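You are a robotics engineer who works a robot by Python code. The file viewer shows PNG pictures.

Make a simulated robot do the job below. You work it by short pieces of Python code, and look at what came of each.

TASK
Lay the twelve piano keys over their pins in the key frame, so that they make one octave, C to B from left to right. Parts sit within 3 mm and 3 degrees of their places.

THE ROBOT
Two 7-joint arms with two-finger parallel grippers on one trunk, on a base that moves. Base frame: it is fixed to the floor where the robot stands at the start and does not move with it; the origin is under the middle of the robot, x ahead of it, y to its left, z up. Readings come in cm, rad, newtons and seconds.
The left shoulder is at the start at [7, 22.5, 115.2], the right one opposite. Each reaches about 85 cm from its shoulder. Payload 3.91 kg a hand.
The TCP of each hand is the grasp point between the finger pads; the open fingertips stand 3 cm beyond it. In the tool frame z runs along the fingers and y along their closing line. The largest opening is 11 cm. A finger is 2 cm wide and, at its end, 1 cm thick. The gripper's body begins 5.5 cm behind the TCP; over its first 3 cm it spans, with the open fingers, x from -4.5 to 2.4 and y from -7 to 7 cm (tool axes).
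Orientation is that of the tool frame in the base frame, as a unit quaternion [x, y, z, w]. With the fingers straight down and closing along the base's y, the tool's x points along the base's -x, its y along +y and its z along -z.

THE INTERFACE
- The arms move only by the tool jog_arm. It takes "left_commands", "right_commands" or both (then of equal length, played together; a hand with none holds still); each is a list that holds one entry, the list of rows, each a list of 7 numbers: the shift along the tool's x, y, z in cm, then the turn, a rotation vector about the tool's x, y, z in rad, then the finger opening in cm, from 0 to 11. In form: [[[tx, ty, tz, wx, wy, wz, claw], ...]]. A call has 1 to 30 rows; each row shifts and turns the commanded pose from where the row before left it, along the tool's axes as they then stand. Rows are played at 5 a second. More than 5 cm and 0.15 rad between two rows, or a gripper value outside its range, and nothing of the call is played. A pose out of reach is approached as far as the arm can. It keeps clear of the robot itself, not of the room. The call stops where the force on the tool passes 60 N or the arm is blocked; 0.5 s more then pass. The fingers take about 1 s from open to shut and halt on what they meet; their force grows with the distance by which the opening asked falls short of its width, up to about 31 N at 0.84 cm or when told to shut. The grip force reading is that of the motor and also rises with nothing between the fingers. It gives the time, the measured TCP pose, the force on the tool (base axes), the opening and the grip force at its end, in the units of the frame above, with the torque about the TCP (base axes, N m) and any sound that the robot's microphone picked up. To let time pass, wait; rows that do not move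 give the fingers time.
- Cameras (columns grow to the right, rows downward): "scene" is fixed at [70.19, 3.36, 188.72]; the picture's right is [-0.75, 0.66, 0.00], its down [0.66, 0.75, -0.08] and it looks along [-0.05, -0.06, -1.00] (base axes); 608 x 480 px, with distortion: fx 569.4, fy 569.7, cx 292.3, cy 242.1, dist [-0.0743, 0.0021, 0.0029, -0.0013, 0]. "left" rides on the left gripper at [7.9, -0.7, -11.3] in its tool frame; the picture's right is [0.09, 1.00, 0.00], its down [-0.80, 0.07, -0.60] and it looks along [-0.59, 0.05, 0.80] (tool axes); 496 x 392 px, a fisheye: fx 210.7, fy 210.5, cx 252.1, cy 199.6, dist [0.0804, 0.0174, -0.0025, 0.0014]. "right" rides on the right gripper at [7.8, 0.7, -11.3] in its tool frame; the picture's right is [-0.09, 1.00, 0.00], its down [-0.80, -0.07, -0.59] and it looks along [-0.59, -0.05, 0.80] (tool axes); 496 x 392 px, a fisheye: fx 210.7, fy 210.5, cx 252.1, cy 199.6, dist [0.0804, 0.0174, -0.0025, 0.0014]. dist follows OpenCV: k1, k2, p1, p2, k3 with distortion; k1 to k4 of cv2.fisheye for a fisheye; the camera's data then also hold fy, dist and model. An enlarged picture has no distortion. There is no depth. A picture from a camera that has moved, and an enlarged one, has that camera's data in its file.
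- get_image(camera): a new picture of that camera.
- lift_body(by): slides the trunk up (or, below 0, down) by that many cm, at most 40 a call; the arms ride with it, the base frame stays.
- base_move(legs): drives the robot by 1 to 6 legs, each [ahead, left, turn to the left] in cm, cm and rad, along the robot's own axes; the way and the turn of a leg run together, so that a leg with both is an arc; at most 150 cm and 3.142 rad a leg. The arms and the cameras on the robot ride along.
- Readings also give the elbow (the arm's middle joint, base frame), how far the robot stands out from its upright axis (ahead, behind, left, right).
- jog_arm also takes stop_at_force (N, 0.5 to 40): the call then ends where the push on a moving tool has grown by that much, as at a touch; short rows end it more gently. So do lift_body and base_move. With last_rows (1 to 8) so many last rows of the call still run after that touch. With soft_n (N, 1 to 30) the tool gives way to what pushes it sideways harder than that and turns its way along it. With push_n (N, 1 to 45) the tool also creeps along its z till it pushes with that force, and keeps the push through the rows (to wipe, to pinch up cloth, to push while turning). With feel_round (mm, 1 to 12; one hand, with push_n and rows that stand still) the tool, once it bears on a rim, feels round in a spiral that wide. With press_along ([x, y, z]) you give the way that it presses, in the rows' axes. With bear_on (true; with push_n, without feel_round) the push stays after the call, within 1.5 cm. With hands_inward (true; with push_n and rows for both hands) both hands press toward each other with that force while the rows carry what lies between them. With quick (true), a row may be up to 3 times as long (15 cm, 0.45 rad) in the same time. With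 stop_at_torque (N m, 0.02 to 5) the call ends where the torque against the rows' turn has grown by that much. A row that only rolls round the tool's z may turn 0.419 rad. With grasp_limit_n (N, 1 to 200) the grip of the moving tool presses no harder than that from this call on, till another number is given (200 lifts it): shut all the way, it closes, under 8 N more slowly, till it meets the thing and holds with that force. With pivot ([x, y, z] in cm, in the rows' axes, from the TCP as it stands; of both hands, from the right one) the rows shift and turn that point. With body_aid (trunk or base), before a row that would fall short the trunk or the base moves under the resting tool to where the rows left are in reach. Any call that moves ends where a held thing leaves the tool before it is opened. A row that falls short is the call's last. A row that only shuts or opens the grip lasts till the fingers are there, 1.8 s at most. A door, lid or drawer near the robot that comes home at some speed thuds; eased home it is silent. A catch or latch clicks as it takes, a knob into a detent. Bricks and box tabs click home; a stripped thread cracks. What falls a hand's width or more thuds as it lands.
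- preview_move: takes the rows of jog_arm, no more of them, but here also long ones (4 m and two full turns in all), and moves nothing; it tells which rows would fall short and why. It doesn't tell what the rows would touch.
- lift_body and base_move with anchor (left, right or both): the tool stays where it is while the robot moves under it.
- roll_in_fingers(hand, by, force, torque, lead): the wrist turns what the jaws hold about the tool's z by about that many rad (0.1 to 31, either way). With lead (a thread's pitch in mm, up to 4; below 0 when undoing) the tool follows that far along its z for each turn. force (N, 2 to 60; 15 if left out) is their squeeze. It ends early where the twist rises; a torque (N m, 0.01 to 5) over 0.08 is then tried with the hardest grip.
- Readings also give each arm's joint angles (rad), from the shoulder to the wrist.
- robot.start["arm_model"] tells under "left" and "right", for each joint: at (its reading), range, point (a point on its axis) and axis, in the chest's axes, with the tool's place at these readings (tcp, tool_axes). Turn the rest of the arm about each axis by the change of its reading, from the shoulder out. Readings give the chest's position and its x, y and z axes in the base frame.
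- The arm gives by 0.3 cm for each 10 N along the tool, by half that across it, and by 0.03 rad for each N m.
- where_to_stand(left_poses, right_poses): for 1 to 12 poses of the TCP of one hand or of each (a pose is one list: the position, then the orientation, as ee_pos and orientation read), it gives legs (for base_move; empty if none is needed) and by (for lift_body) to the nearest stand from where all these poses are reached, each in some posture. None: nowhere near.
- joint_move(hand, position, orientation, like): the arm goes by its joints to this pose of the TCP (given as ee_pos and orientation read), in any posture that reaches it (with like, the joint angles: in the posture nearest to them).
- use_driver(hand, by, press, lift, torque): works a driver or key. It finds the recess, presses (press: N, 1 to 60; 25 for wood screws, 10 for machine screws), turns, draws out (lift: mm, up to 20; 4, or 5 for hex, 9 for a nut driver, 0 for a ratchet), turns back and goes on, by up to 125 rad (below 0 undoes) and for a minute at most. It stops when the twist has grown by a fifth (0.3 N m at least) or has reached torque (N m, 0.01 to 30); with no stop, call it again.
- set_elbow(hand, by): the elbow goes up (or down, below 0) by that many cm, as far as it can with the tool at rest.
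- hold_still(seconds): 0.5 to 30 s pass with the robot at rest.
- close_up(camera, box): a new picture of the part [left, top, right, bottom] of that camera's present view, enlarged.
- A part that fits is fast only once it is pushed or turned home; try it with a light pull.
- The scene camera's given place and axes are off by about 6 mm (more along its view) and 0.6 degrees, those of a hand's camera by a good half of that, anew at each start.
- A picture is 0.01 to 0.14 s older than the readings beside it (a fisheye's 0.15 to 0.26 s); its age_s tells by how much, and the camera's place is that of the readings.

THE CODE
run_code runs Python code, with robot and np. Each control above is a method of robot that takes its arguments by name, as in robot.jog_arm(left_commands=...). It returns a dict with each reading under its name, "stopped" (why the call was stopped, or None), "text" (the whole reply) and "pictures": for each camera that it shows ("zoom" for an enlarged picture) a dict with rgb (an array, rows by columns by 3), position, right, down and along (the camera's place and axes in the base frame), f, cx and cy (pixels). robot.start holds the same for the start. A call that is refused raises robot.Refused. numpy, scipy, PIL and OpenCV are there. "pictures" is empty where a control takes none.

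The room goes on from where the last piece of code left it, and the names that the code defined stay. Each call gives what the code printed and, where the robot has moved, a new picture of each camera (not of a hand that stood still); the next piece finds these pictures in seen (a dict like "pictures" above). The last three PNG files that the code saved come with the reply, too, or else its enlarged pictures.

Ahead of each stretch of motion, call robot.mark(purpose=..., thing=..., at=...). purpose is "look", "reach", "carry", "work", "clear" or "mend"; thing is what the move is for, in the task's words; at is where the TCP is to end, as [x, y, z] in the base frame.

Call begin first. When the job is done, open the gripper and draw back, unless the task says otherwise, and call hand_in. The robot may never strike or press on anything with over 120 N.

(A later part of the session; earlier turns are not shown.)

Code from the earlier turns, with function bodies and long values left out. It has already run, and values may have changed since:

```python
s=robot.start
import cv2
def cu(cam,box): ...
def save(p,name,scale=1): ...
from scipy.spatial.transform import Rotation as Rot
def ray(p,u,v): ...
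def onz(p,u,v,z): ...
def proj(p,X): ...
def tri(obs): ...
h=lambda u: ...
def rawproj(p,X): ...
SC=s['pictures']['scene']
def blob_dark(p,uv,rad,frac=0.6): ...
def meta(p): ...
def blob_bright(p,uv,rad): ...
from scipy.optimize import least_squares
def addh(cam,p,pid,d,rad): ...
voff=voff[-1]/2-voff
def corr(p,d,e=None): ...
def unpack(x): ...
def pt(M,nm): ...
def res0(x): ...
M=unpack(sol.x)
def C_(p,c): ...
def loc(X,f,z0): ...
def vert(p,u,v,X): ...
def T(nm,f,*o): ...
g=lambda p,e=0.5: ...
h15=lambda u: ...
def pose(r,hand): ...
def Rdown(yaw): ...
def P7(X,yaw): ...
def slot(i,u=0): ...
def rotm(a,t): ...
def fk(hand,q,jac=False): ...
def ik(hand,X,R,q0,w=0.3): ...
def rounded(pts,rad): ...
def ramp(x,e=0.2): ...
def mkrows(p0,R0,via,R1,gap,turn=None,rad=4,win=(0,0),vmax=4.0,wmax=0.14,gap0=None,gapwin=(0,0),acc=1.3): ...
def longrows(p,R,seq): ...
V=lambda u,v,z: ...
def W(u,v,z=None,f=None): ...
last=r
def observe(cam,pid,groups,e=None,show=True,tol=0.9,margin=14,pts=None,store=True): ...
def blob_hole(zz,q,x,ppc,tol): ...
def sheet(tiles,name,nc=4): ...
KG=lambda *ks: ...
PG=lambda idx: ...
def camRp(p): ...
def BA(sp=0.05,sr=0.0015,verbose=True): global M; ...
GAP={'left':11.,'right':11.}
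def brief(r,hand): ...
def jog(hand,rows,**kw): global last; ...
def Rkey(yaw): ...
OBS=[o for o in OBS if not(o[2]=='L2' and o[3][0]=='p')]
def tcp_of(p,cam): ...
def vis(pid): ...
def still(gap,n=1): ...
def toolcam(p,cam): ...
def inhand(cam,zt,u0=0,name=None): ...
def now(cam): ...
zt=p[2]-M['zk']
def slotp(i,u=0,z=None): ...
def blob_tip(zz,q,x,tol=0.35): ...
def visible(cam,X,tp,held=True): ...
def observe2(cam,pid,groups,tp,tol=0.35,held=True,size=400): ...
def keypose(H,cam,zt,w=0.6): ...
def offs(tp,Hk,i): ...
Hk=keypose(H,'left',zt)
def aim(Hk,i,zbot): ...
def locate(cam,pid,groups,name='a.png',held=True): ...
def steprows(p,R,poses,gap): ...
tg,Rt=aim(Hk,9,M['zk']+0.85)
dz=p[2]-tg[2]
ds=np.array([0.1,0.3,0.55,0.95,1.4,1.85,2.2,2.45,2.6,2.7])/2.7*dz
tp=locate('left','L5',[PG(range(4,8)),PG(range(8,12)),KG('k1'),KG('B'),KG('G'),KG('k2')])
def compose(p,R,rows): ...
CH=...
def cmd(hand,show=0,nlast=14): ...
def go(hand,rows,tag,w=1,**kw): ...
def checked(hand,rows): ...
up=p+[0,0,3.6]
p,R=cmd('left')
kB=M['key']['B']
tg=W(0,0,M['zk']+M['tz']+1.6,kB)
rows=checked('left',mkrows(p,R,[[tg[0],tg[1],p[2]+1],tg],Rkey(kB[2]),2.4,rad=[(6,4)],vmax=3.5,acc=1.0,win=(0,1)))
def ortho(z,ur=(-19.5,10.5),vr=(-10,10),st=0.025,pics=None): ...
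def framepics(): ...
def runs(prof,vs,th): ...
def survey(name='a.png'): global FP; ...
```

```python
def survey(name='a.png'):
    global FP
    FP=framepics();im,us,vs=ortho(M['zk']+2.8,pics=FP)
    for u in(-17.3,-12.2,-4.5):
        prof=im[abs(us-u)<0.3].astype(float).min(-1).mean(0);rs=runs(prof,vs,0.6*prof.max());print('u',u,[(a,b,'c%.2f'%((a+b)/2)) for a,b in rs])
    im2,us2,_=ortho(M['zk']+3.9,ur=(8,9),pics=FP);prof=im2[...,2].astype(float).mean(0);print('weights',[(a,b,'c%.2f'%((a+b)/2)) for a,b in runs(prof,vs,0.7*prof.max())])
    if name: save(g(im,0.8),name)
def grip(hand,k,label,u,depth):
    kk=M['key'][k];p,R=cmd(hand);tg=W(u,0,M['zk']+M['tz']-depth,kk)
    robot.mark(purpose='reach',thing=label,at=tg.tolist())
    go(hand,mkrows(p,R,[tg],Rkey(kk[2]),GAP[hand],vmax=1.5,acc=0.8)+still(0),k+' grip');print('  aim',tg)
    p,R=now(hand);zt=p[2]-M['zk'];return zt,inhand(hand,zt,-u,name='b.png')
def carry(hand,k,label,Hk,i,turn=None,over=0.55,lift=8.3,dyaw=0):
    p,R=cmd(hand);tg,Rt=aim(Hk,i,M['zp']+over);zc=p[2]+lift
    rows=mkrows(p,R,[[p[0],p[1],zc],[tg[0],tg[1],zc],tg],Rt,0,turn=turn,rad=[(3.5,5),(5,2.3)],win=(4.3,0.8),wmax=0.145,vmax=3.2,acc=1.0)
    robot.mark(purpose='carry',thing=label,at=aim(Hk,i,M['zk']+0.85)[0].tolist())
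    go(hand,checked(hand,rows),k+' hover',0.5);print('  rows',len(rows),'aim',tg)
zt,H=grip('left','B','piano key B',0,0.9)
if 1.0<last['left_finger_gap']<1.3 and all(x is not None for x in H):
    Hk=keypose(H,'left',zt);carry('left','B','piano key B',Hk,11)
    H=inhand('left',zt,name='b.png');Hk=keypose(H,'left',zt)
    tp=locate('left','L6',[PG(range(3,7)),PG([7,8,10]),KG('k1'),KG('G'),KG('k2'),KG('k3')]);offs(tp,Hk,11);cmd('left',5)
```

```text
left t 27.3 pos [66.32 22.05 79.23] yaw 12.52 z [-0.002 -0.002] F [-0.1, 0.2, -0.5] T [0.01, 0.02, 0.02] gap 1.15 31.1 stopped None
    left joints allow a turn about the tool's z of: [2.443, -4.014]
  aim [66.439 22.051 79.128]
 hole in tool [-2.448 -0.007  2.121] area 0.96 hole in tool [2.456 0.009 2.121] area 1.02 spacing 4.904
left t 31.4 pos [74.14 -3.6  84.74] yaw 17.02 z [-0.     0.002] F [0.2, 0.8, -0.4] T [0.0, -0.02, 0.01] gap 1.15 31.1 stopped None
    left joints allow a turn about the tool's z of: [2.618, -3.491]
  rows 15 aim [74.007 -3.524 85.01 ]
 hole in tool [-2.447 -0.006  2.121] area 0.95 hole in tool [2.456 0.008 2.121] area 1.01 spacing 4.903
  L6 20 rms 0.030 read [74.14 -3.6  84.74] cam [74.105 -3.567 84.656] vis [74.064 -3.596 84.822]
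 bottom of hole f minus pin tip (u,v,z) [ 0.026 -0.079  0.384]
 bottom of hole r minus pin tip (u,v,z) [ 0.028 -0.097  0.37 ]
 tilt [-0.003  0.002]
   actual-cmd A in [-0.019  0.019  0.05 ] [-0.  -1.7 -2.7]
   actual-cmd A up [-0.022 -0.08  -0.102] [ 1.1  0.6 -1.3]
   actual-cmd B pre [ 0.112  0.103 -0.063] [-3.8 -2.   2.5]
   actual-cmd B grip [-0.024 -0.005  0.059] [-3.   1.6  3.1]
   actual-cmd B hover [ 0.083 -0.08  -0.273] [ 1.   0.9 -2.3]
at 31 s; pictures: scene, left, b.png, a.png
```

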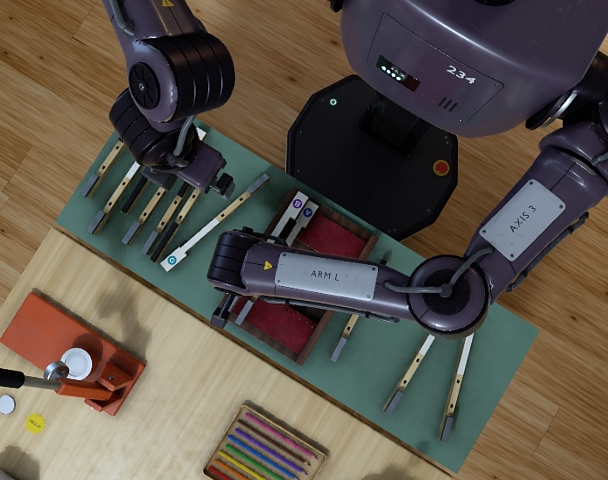

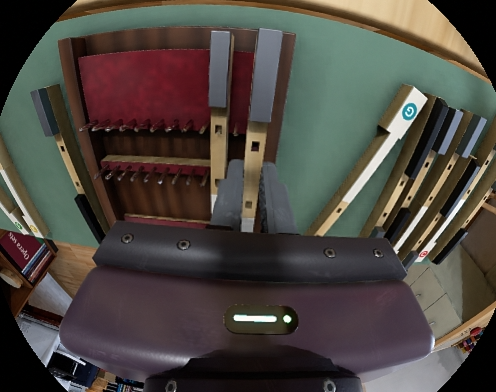

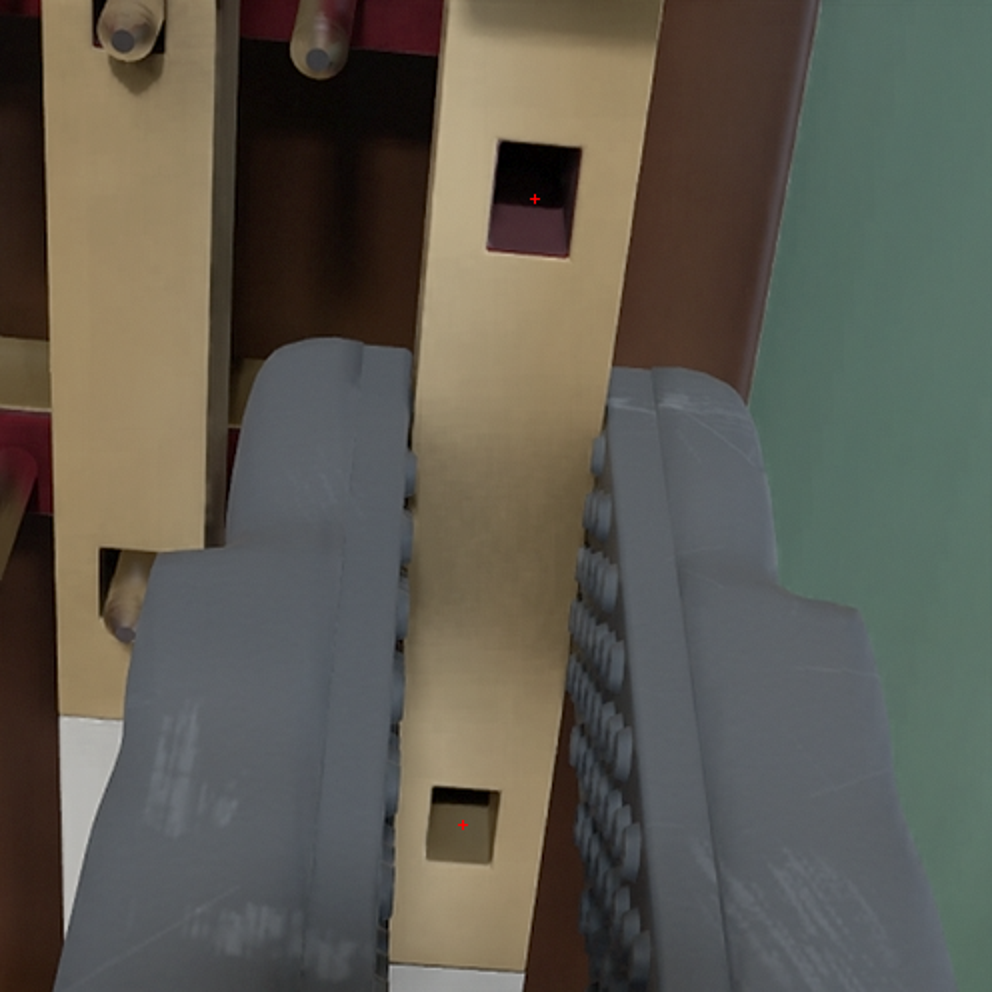

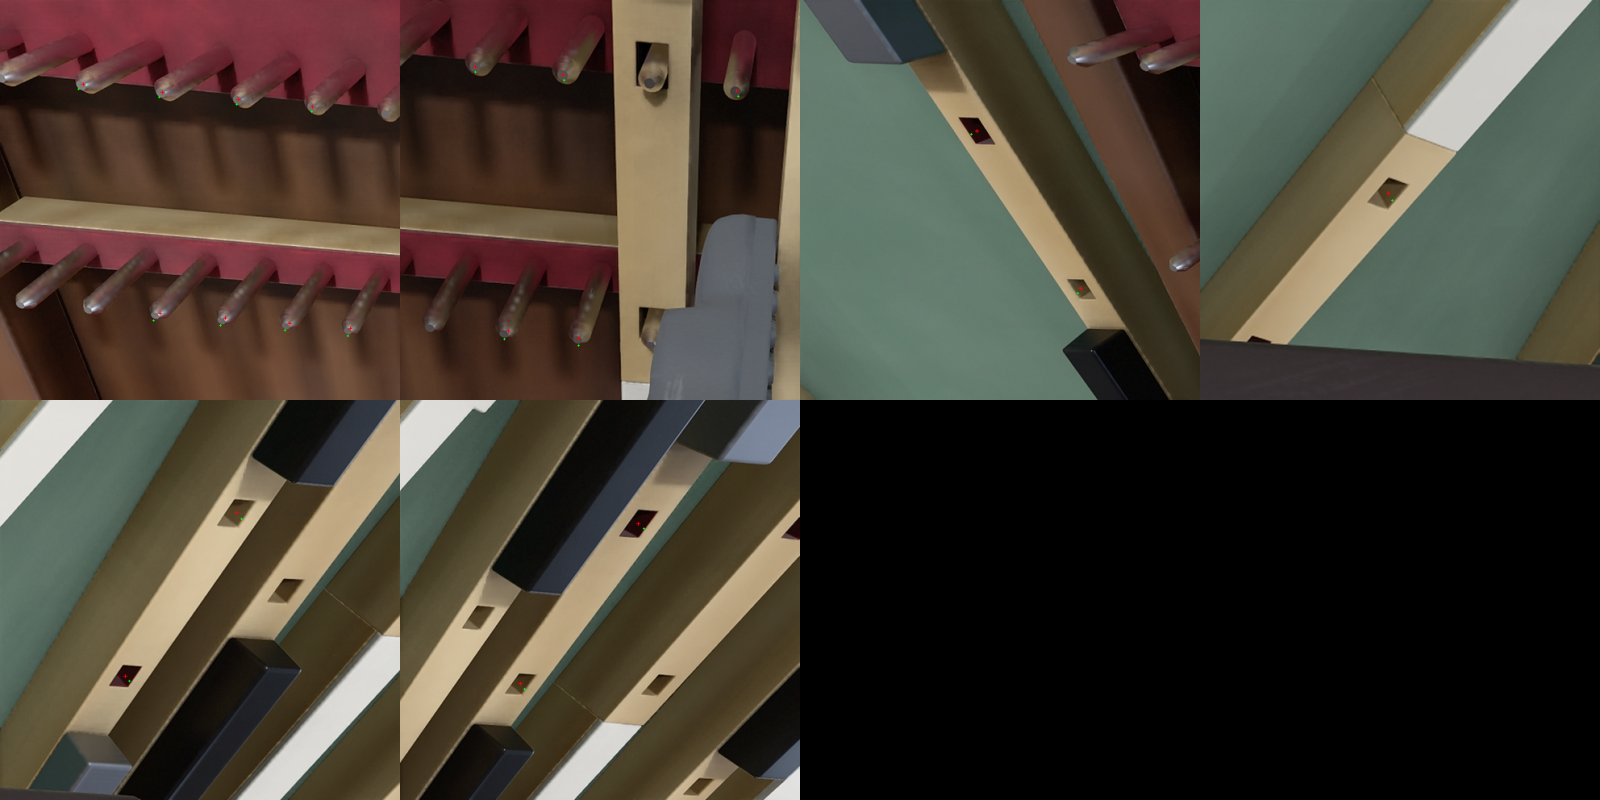

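```python
def headcheck(ztop,v0,u=-17.3,name=None):
    c=rawproj(C_(SC,'scene'),W(-14,v0,ztop));zz=cu('scene',[c[0]-50,c[1]-40,c[0]+51,c[1]+40])
    im,us,vs=ortho(ztop,ur=(-19.5,-9),vr=(v0-5,v0+5),pics=[zz],st=0.02)
    for u in(-17.6,-12.2):
        prof=im[abs(us-u)<0.1].astype(float).min(-1).mean(0);print(' held u',u,[(a,b,'c%.2f'%((a+b)/2)) for a,b in runs(prof,vs,0.7*prof.max())])
    prof=im[:,abs(vs-v0)<0.2].astype(float).min(-1).mean(1);print(' along',runs(prof,us,0.6*prof.max()))
    if name: save(im,name,1.5)
headcheck(tp[0][2]-Hk[0][2],-7.04,name='a.png')
p,R=cmd('left');offs((p,R),Hk,11)
```

```text
held u -17.6 [(-5.96, -8.18, 'c-7.07')]
 held u -12.2 [(-6.97, -8.22, 'c-7.60')]
 along [(-12.96, -14.9), (-16.69, -17.99)]
 bottom of hole f minus pin tip (u,v,z) [ 0.014 -0.017  0.526]
 bottom of hole r minus pin tip (u,v,z) [ 0.016 -0.023  0.525]
 tilt [-0.     0.001]
at 31 s; pictures: a.png
```

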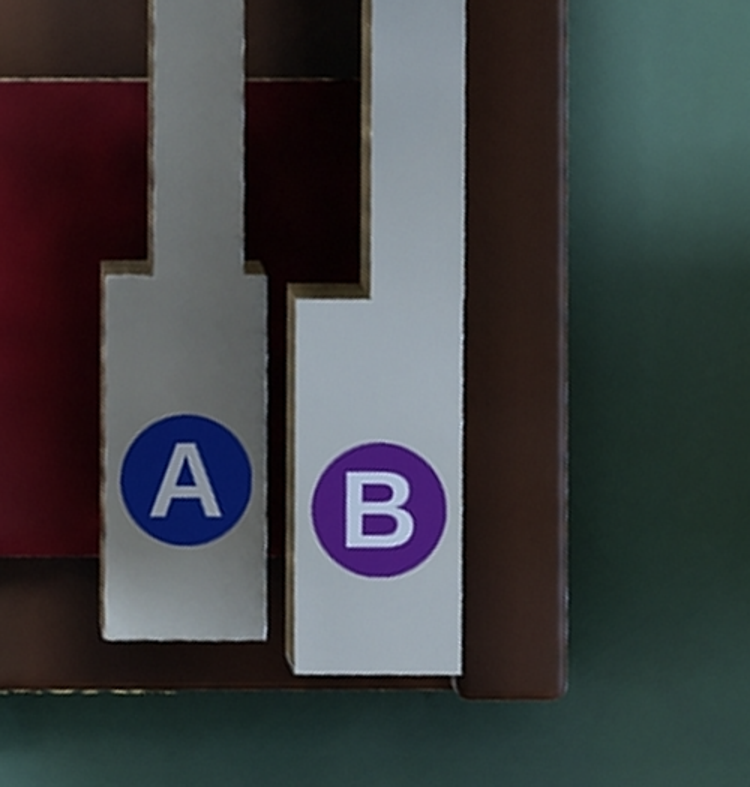

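```python
def insert(hand,k,Hk,i,zbot=0.78,du=0,dv=0,dyaw=0,force=7):
    p,R=cmd(hand);tg,Rt=aim(Hk,i,M['zk']+zbot);a_=M['fr'][2];c=slotp(i,0,tg[2])
    Rz=Rot.from_euler('z',dyaw);tg=c+Rz.apply(tg-c)+Rot.from_euler('z',a_).apply([du,dv,0]);Rt=Rz*Rt
    dz=p[2]-tg[2];ds=np.array([0.1,0.3,0.55,0.8,1.1,1.5,1.95,2.4,2.75,2.97,3.1])/3.1*dz
    r=go(hand,steprows(p,R,[(np.array([tg[0],tg[1],p[2]-d]),Rt) for d in ds],0),k+' in',stop_at_force=force)
    offs(now(hand),Hk,i)
    raw=toolcam(SEEN0[hand],hand);uv=rawproj(raw,np.array(Hk));c=uv.mean(0);w=abs(uv[0,1]-uv[1,1])/2+22
    save(g(cu(hand,[c[0]-w,max(0,c[1]-w),c[0]+w,c[1]+w]),0.8),'b.png',1.5);return r
SEEN0=s['pictures']
r=insert('left','B',Hk,11,dv=-0.01)
```

```text
left t 33.9 pos [73.89 -3.61 81.89] yaw 17.02 z [0. 0.] F [0.3, -0.6, -0.7] T [-0.04, 0.01, 0.02] gap 1.15 31.1 stopped None
    left joints allow a turn about the tool's z of: [2.269, -3.491]
 bottom of hole f minus pin tip (u,v,z) [-0.093 -0.012 -2.565]
 bottom of hole r minus pin tip (u,v,z) [-0.091 -0.035 -2.573]
 tilt [-0.002  0.001]
at 34 s; pictures: scene, left, b.png
```

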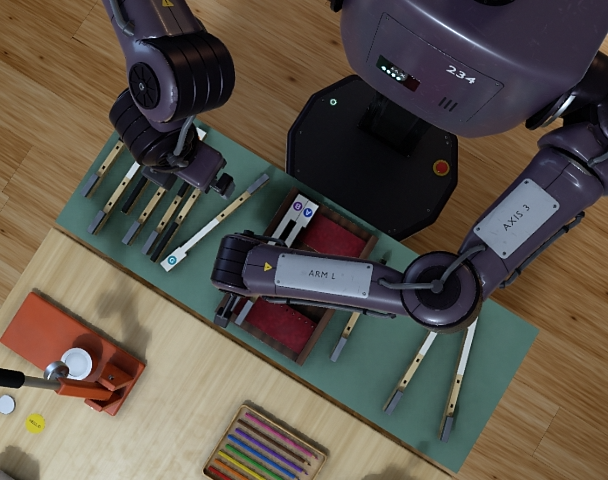

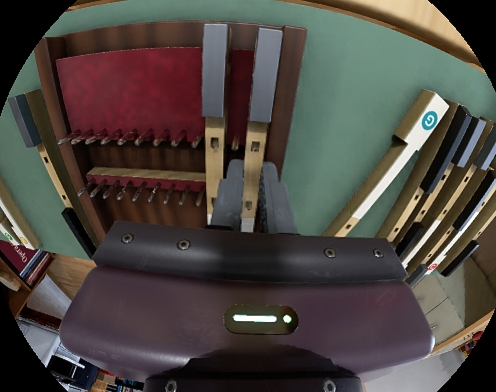

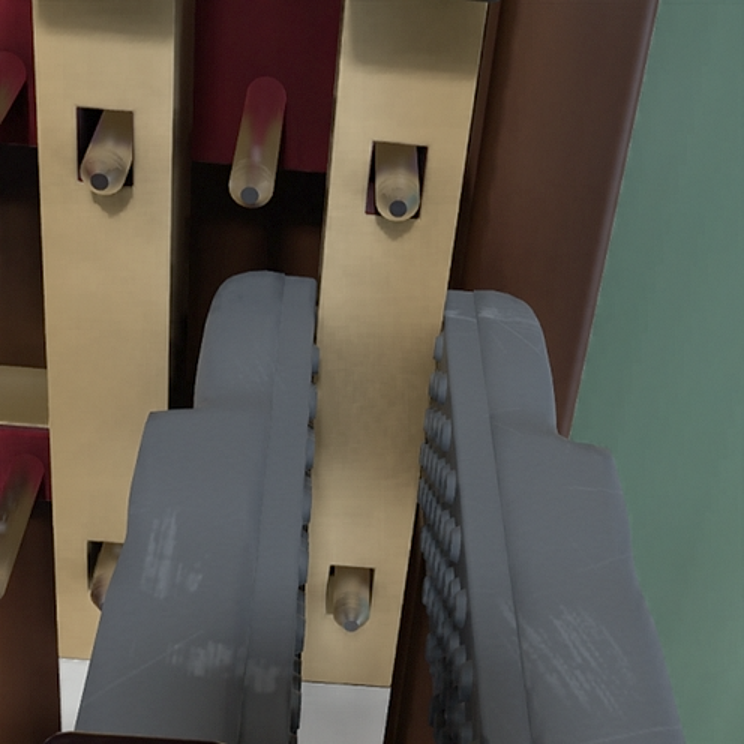

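```python
def release(hand,k,label,gap=1.65,ztip=5.0):
    p,R=cmd(hand);up=np.array([p[0],p[1],M['zk']+M['tz']+ztip])
    robot.mark(purpose='clear',thing=label,at=up.tolist())
    return go(hand,still(gap,2)+mkrows(p,R,[up],R,gap,vmax=2,acc=1.0),k+' up',0.5)
def fetch(hand,k,label,u,depth,gap=2.4,turn=None,shut=True):
    kk=M['key'][k];p,R=cmd(hand);tg=W(u,0,M['zk']+M['tz']-depth,kk);zc=M['zk']+M['tz']+6.5
    pre=tg+[0,0,0.6]
    rows=mkrows(p,R,[[tg[0],tg[1],zc],pre],Rkey(kk[2]),gap,turn=turn,rad=[(6,3.2)],vmax=3.5,acc=0.9,win=(0,3.0),wmax=0.145)
    rows+=steprows(pre,Rkey(kk[2]),[(tg+[0,0,0.25],Rkey(kk[2])),(tg,Rkey(kk[2]))],gap)
    if shut: rows+=still(0)
    robot.mark(purpose='reach',thing=label,at=tg.tolist())
    go(hand,checked(hand,rows),k+' grip');print('  rows',len(rows),'aim',tg)
    p,R=now(hand);zt=p[2]-M['zk'];return zt,inhand(hand,zt,-u,name='b.png')
release('left','B','piano key B')
zt,H=fetch('left','F','piano key F',0,0.9)
survey('c.png')
if 1.0<last['left_finger_gap']<1.3 and all(x is not None for x in H):
    Hk=keypose(H,'left',zt);carry('left','F','piano key F',Hk,5)
    H=inhand('left',zt,name='b.png');Hk=keypose(H,'left',zt)
    tp=locate('left','L7',[PG(range(1,5)),PG([6,7,8,10]),KG('k1'),KG('E'),KG('G'),KG('k2')]);offs(tp,Hk,5);offs(cmd('left',5),Hk,5)
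    headcheck(tp[0][2]-Hk[0][2],0)
```

```text
left t 36.0 pos [73.98 -3.47 84.99] yaw 17.02 z [-0.002  0.002] F [-0.3, 1.1, 0.7] T [0.02, 0.04, 0.03] gap 1.64 0.0 stopped None
    left joints allow a turn about the tool's z of: [2.618, -3.491]
left t 41.7 pos [59.57 40.42 79.12] yaw 32.99 z [-0.002 -0.001] F [-0.5, 0.2, -0.1] T [0.08, -0.03, 0.04] gap 1.11 31.8 stopped None
    left joints allow a turn about the tool's z of: [2.269, -4.014]
  rows 22 aim [59.487 40.448 79.117]
 hole in tool [-2.545  0.     2.051] area 0.95 hole in tool [ 2.339 -0.009  2.051] area 0.99 spacing 4.884
u -17.3 [(-3.52, -5.73, 'c-4.62'), (-5.82, -8.04, 'c-6.93')]
u -12.2 [(-4.19, -5.42, 'c-4.80'), (-6.83, -8.07, 'c-7.45')]
u -4.5 [(-4.19, -5.42, 'c-4.80'), (-6.86, -8.1, 'c-7.48')]
weights [(-4.24, -5.41, 'c-4.83'), (-6.97, -8.13, 'c-7.55')]
Traceback (most recent call last):
  File "code29", line 17, in <module>
    survey('c.png')
    ~~~~~~^^^^^^^^^
  File "code26", line 8, in survey
    if name: save(g(im,0.8),name)
                  ~^^^^^^^^
  File "code8", line 34, in <lambda>
    g=lambda p,e=0.5:np.clip(p['rgb'].astype(float)**e*255**(1-e),0,255).astype(np.uint8)
                             ~^^^^^^^
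IndexError: only integers, slices (`:`), ellipsis (`...`), numpy.newaxis (`None`) and integer or boolean arrays are valid indices
at 42 s; pictures: scene, left, b.png
```

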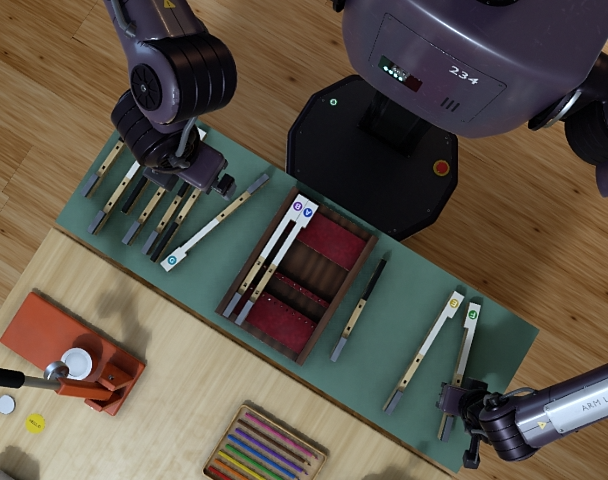

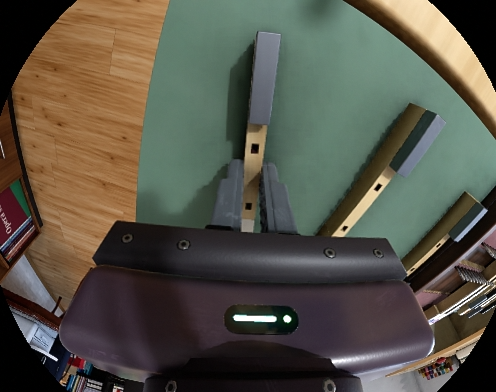

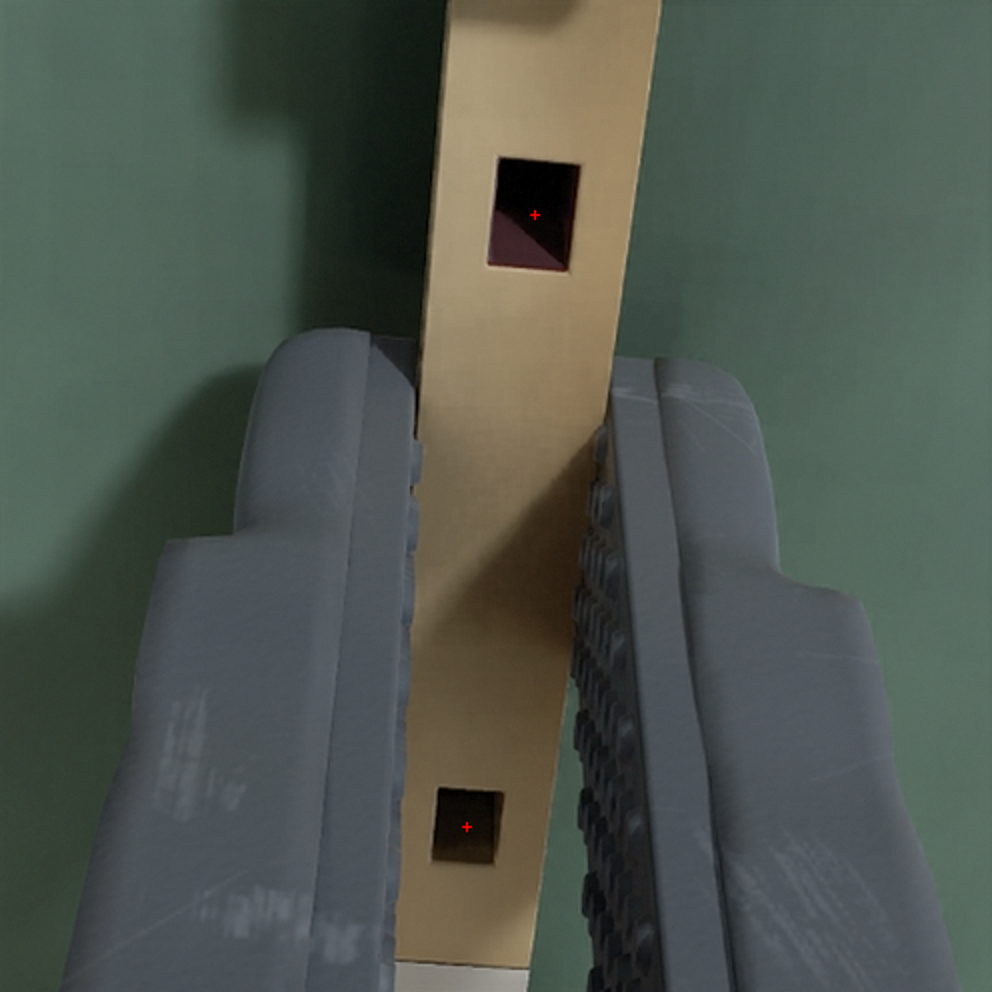

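```python
def g(p,e=0.5): return np.clip((p['rgb'] if isinstance(p,dict) else p).astype(float)**e*255**(1-e),0,255).astype(np.uint8)
Hk=keypose(H,'left',zt);carry('left','F','piano key F',Hk,5,over=0.6)
H=inhand('left',zt,name='b.png');Hk=keypose(H,'left',zt)
tp=locate('left','L7',[PG(range(1,5)),PG([6,7,8,10]),KG('k1'),KG('E'),KG('G'),KG('k2')]);offs(tp,Hk,5);offs(cmd('left',5),Hk,5)
headcheck(tp[0][2]-Hk[0][2],0)
```

```text
left t 46.2 pos [71.88  4.09 84.99] yaw 17.02 z [ 0.003 -0.004] F [0.2, 0.6, -1.0] T [0.0, -0.03, -0.03] gap 1.11 31.4 stopped None
    left joints allow a turn about the tool's z of: [3.142, -3.491]
  rows 18 aim [71.755  4.217 85.008]
 hole in tool [-2.531 -0.002  2.051] area 0.92 hole in tool [ 2.34  -0.01   2.051] area 0.99 spacing 4.871
  L7 16 rms 0.013 read [71.88  4.09 84.99] cam [71.904  4.248 85.097] vis [71.897  4.1   85.066]
 bottom of hole f minus pin tip (u,v,z) [ 0.092 -0.202  0.641]
 bottom of hole r minus pin tip (u,v,z) [ 0.082 -0.186  0.639]
 tilt [ 0.001 -0.004]
   actual-cmd B hover [ 0.102 -0.074 -0.285] [ 1.1  0.1 -1. ]
   actual-cmd B in [-0.064 -0.012  0.018] [ 1.3  0.8 -1.9]
   actual-cmd B up [0.055 0.005 0.019] [ 2.5  0.4 -1.4]
   actual-cmd F grip [ 0.01   0.014 -0.001] [-0.6  1.  -0.7]
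   actual-cmd F hover [ 0.111 -0.082  0.033] [-4.  -0.9  1.4]
 bottom of hole f minus pin tip (u,v,z) [-0.002 -0.03   0.585]
 bottom of hole r minus pin tip (u,v,z) [-0.013 -0.027  0.585]
 tilt [ 0. -0.]
 held u -17.6 [(0.94, -1.27, 'c-0.17')]
 held u -12.2 [(0.97, -0.26, 'c0.35')]
 along [(-16.67, -17.97)]
at 46 s; pictures: scene, left, b.png, a.png
```

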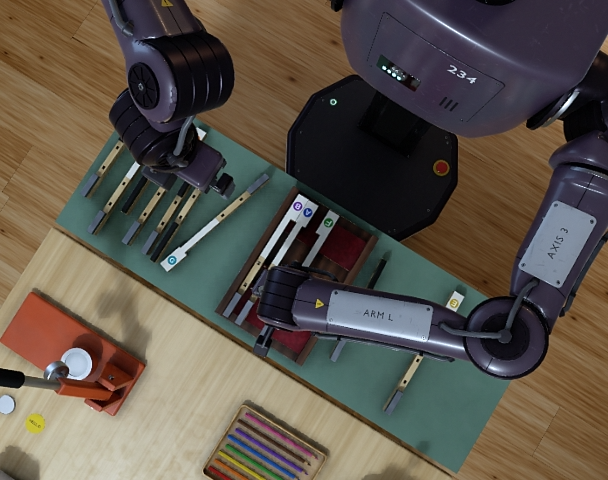

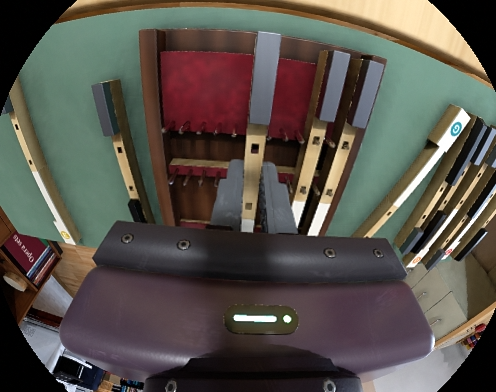

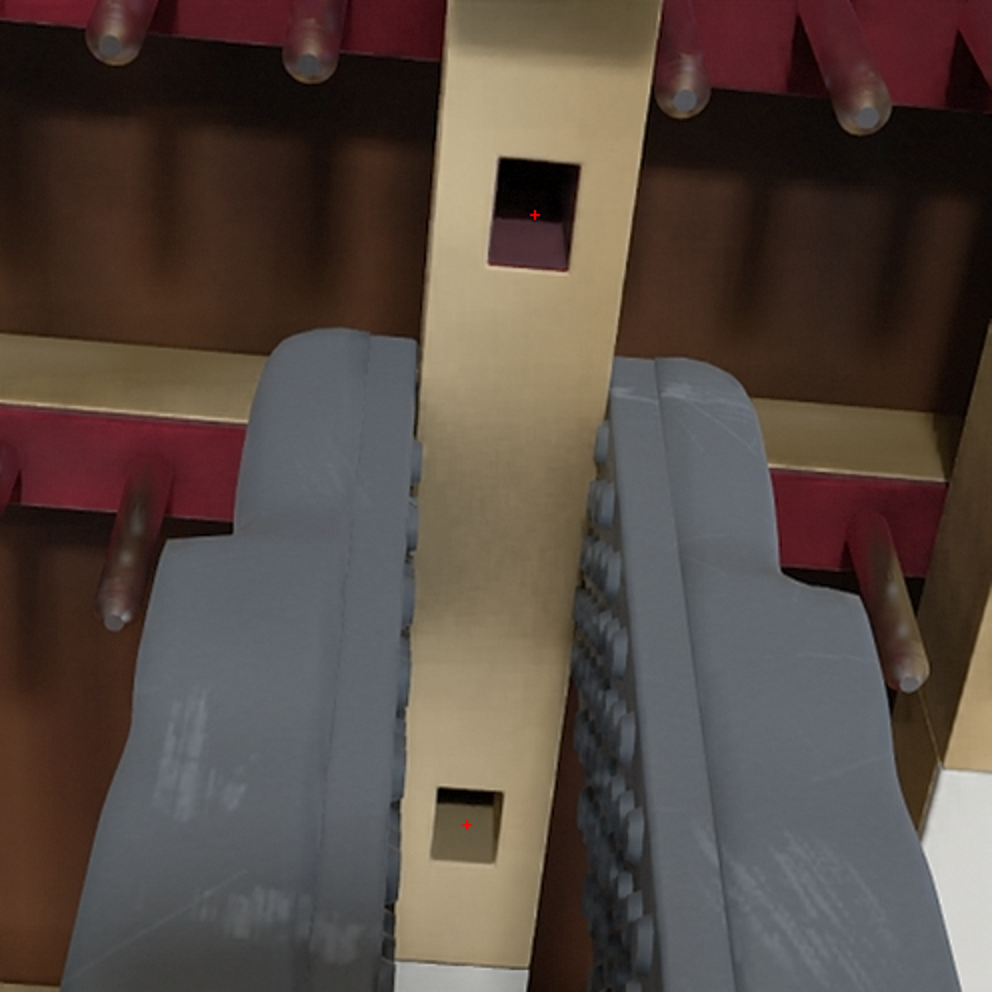

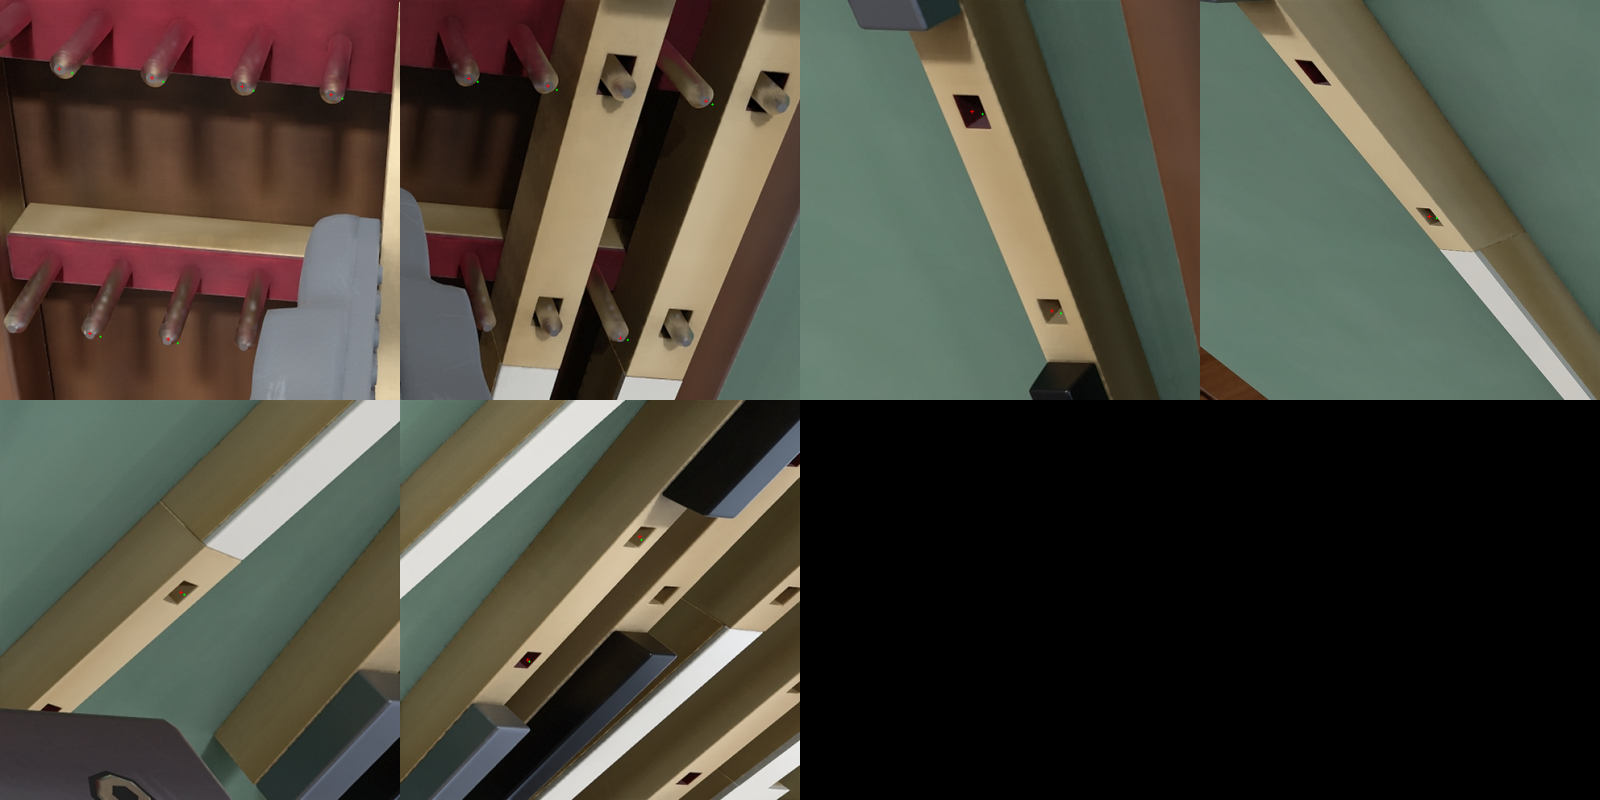

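```python
r=insert('left','F',Hk,5,dv=0.01);cmd('left',3);headcheck(M['zk']+2.8,0)
```

```text
left t 48.7 pos [71.86  4.21 81.96] yaw 17.02 z [-0.     0.002] F [-0.5, 0.1, 2.3] T [0.0, -0.17, 0.02] gap 1.11 31.4 stopped None
    left joints allow a turn about the tool's z of: [2.967, -3.491]
 bottom of hole f minus pin tip (u,v,z) [ 0.136 -0.019 -2.438]
 bottom of hole r minus pin tip (u,v,z) [ 0.126 -0.009 -2.44 ]
 tilt [-0.001  0.002]
   actual-cmd F grip [-0.     0.02  -0.024] [-0.5  1.  -1.1]
   actual-cmd F hover [ 0.087 -0.077  0.006] [-3.9 -1.   1.1]
   actual-cmd F in [ 0.109 -0.026  0.135] [1.9 0.3 1. ]
 held u -17.6 [(1.13, -1.07, 'c0.03')]
 held u -12.2 [(1.15, -0.07, 'c0.54')]
 along [(-12.87, -14.81), (-16.61, -17.9)]
at 49 s; pictures: scene, left, b.png
```

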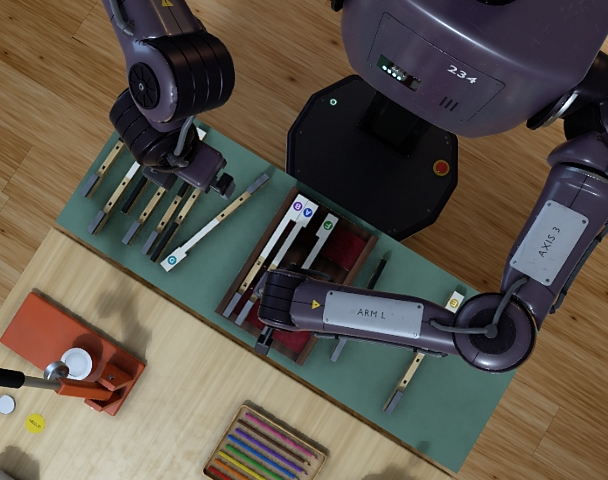

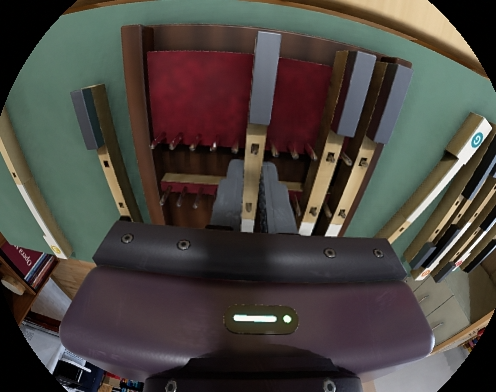

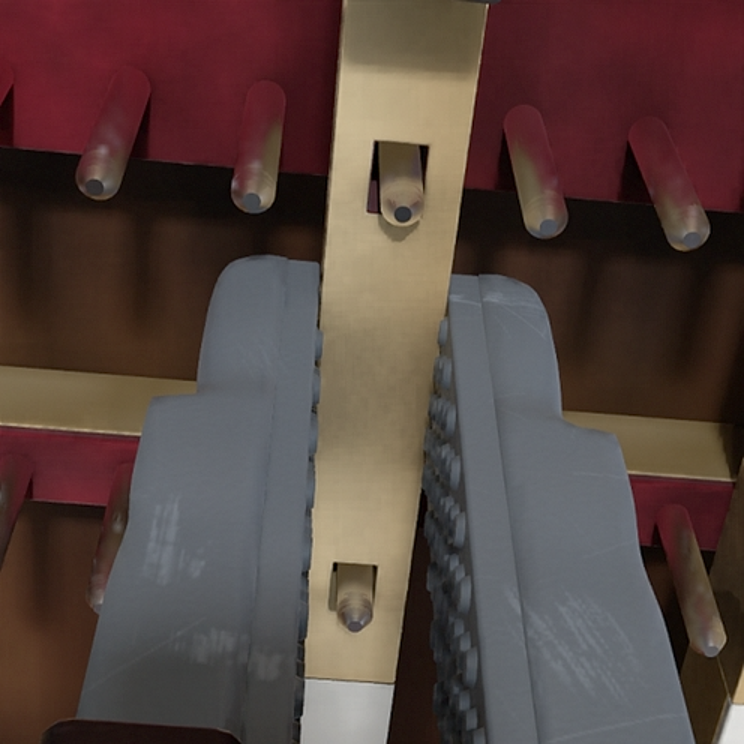

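```python
release('left','F','piano key F')
zt,H=fetch('left','E','piano key E',0.4,0.6)
survey('c.png')
if 1.0<last['left_finger_gap']<1.3 and all(x is not None for x in H):
    Hk=keypose(H,'left',zt);print(Hk)
    if Hk[0][2]<2.55:
        carry('left','E','piano key E',Hk,4,over=0.7)
        H=inhand('left',zt,-0.4,name='b.png');Hk=keypose(H,'left',zt)
        tp=locate('left','L8',[PG(range(0,4)),PG([6,7,8]),KG('k1'),KG('G'),KG('k2')]);offs(tp,Hk,4);offs(cmd('left',4),Hk,4)
        headcheck(tp[0][2]-Hk[0][2],2.35)
```

```text
left t 50.4 pos [71.91  4.27 85.07] yaw 17.02 z [-0.003  0.004] F [-0.4, 0.3, 0.4] T [0.0, 0.0, -0.02] gap 1.61 0.0 stopped None
    left joints allow a turn about the tool's z of: [3.142, -3.491]
left t 55.2 pos [63.39 31.64 79.51] yaw 17.14 z [ 0.004 -0.001] F [-0.2, 0.3, -0.7] T [0.0, -0.03, 0.02] gap 1.15 31.1 stopped None
    left joints allow a turn about the tool's z of: [2.269, -4.014]
  rows 17 aim [63.427 31.53  79.411]
 hole in tool [-2.913  0.014  2.44 ] area 0.96 hole in tool [2.023 0.006 2.44 ] area 1.02 spacing 4.936
u -17.3 [(1.15, -1.07, 'c0.04'), (-3.53, -5.73, 'c-4.63'), (-5.82, -8.04, 'c-6.93')]
u -12.2 [(1.17, -0.08, 'c0.54'), (-4.19, -5.41, 'c-4.80'), (-6.83, -8.07, 'c-7.45')]
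u -4.5 [(1.18, -0.07, 'c0.55'), (-4.2, -5.42, 'c-4.81'), (-6.87, -8.1, 'c-7.48')]
weights [(1.13, -0.03, 'c0.55'), (-4.25, -5.4, 'c-4.83'), (-6.98, -8.13, 'c-7.56')]
[array([-2.862,  0.011,  2.376]), array([2.05 , 0.002, 2.376])]
left t 59.4 pos [71.59  5.63 85.37] yaw 17.14 z [-0.     0.002] F [-0.2, 1.1, -0.1] T [0.02, 0.0, 0.0] gap 1.15 31.2 stopped None
    left joints allow a turn about the tool's z of: [3.142, -3.491]
  rows 15 aim [71.627  5.651 85.41 ]
 hole in tool [-2.9   0.01  2.44] area 0.95 hole in tool [2.023 0.006 2.44 ] area 1.02 spacing 4.924
  L8 15 rms 0.012 read [71.59  5.63 85.37] cam [71.584  5.612 85.344] vis [71.551  5.591 85.328]
 bottom of hole f minus pin tip (u,v,z) [-0.118 -0.024  0.609]
 bottom of hole r minus pin tip (u,v,z) [-0.108 -0.02   0.595]
 tilt [-0.004  0.002]
   actual-cmd F in [ 0.112 -0.033  0.125] [1.7 0.5 0.6]
   actual-cmd F up [ 0.087 -0.058  0.054] [3.5 1.6 0.3]
   actual-cmd E grip [-0.04   0.058  0.071] [-3.5 -1.8  0.8]
   actual-cmd E hover [-0.045 -0.017 -0.05 ] [2.  0.9 0.6]
 bottom of hole f minus pin tip (u,v,z) [-0.018 -0.001  0.68 ]
 bottom of hole r minus pin tip (u,v,z) [-0.007  0.     0.68 ]
 tilt [-0.  0.]
 held u -17.6 [(3.48, 1.25, 'c2.37')]
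 held u -12.2 [(2.53, 1.28, 'c1.90')]
 along [(-16.85, -18.14)]
at 59 s; pictures: scene, left, c.png, b.png, a.png
```

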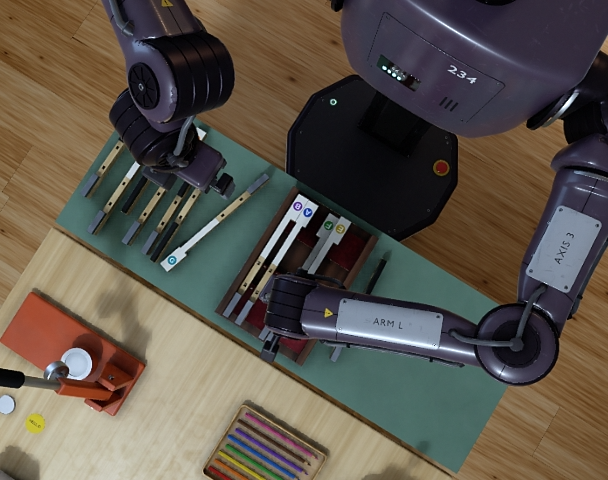

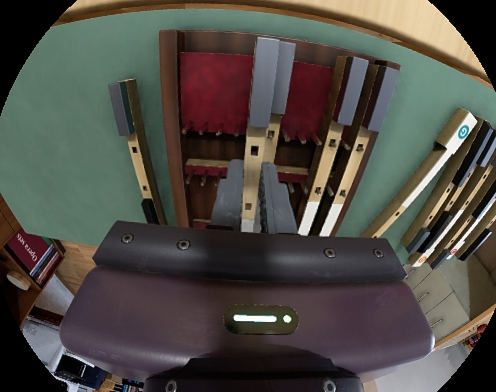

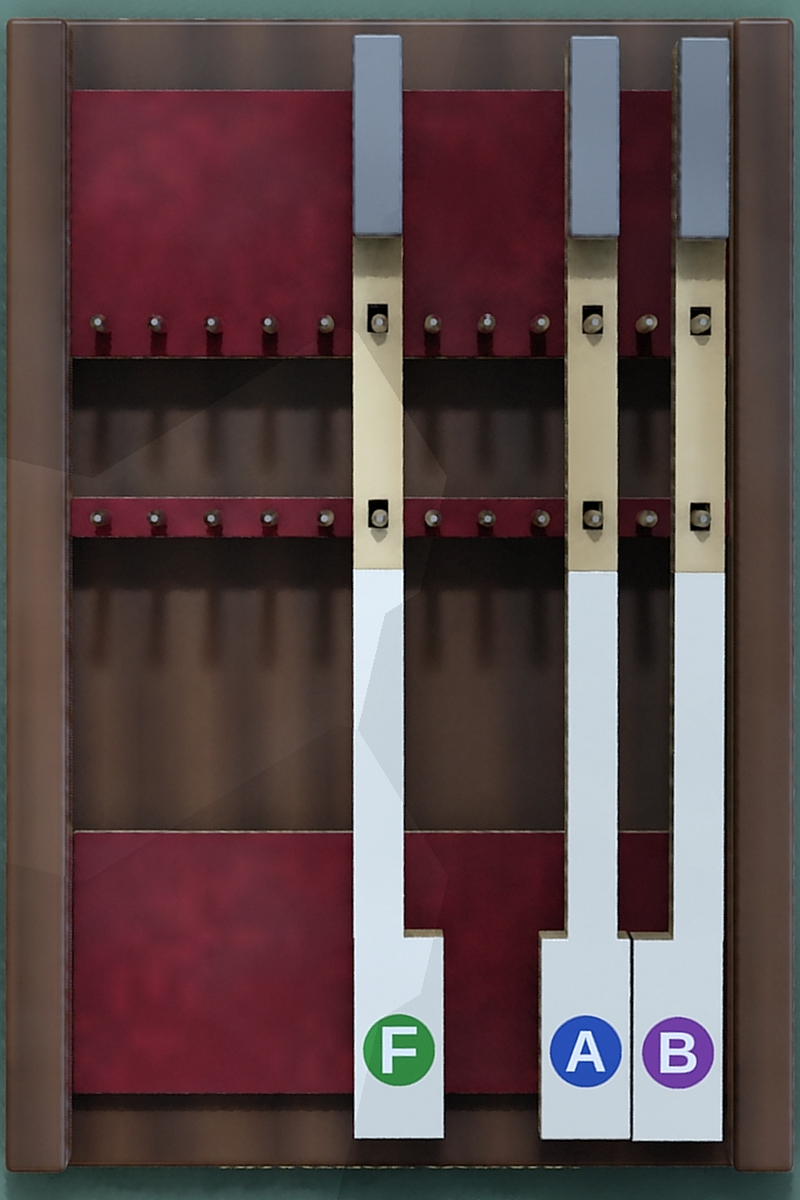

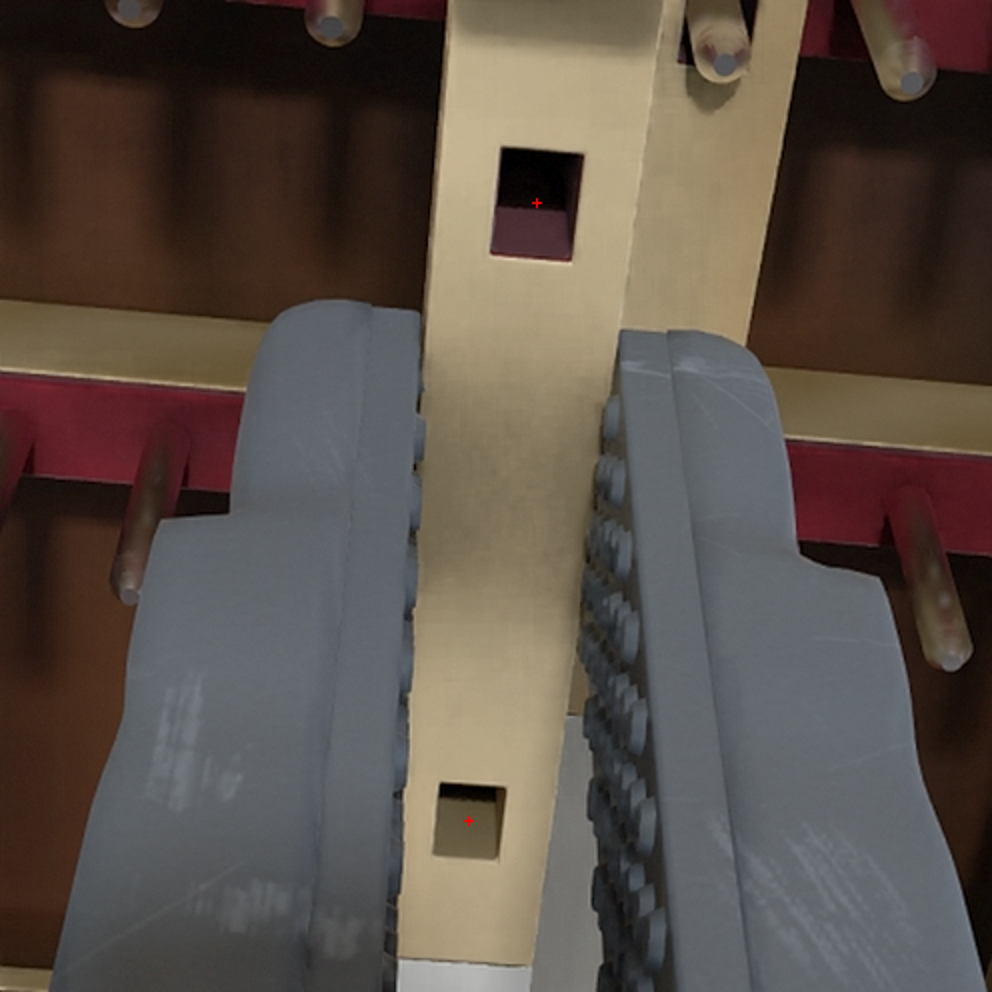

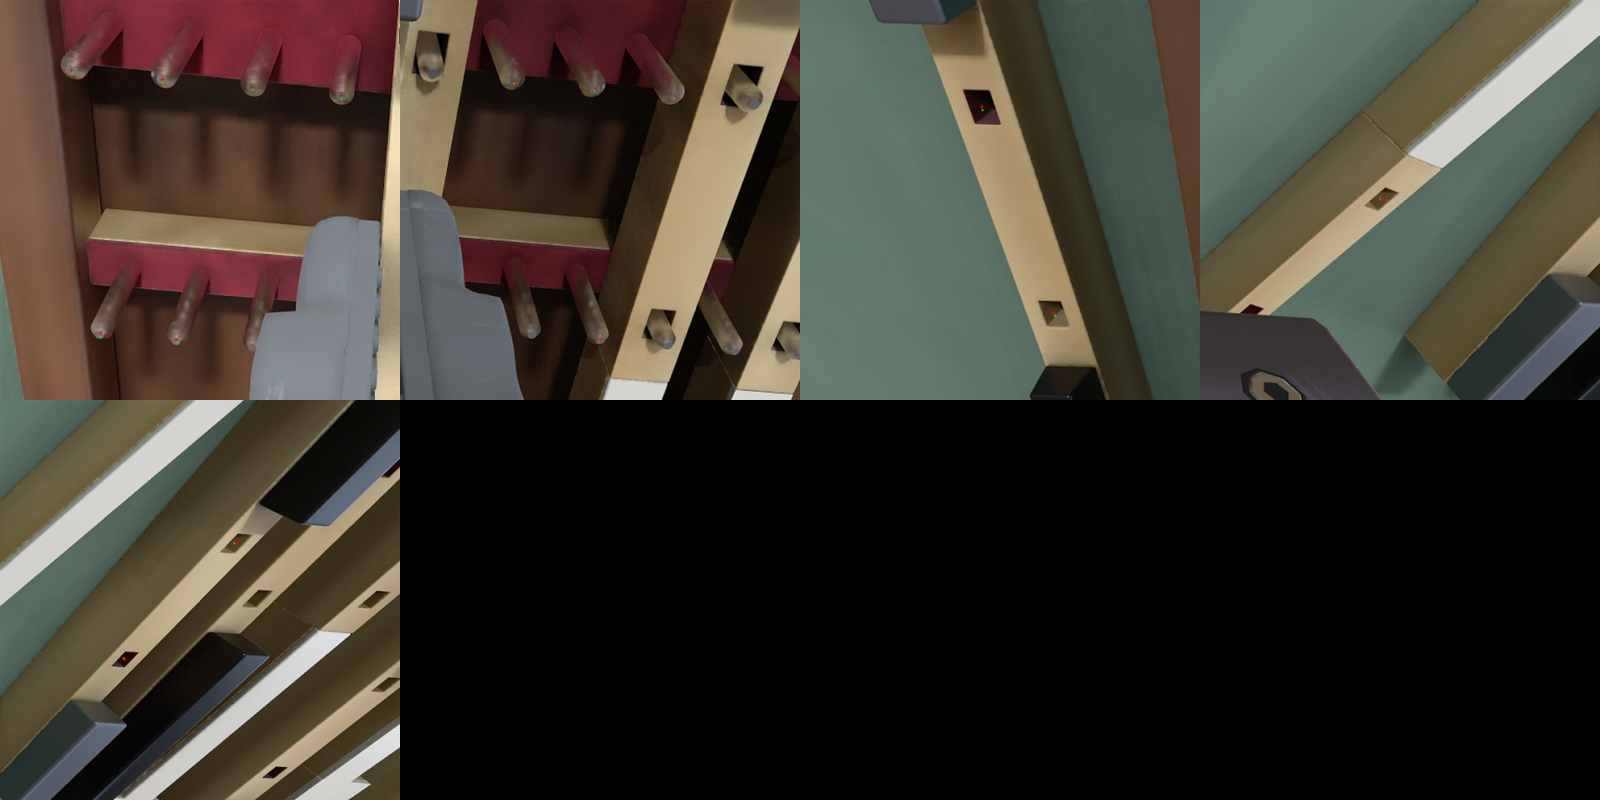

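```python
r=insert('left','E',Hk,4,zbot=1.58,dv=0.01,du=-0.02);cmd('left',3);headcheck(M['zk']+3.5,2.35,name='a.png')
```

```text
left t 61.8 pos [71.67  5.65 82.79] yaw 17.14 z [-0.     0.002] F [0.2, -0.9, -0.7] T [-0.02, 0.0, 0.02] gap 1.15 31.8 stopped None
    left joints allow a turn about the tool's z of: [2.967, -3.491]
 bottom of hole f minus pin tip (u,v,z) [-0.01  -0.006 -1.869]
 bottom of hole r minus pin tip (u,v,z) [ 0.     0.002 -1.871]
 tilt [-0.001  0.002]
   actual-cmd E grip [-0.04   0.06   0.075] [-3.8 -1.9  0.7]
   actual-cmd E hover [-0.048 -0.014 -0.041] [1.8 0.9 0.5]
   actual-cmd E in [ 0.014 -0.017 -0.061] [1.6 0.3 1. ]
 held u -17.6 [(3.49, 1.28, 'c2.39'), (0.78, -0.99, 'c-0.10')]
 held u -12.2 [(2.54, 1.3, 'c1.92'), (1.0, -0.02, 'c0.49')]
 along [(-16.72, -18.02)]
at 62 s; pictures: scene, left, b.png, a.png
```

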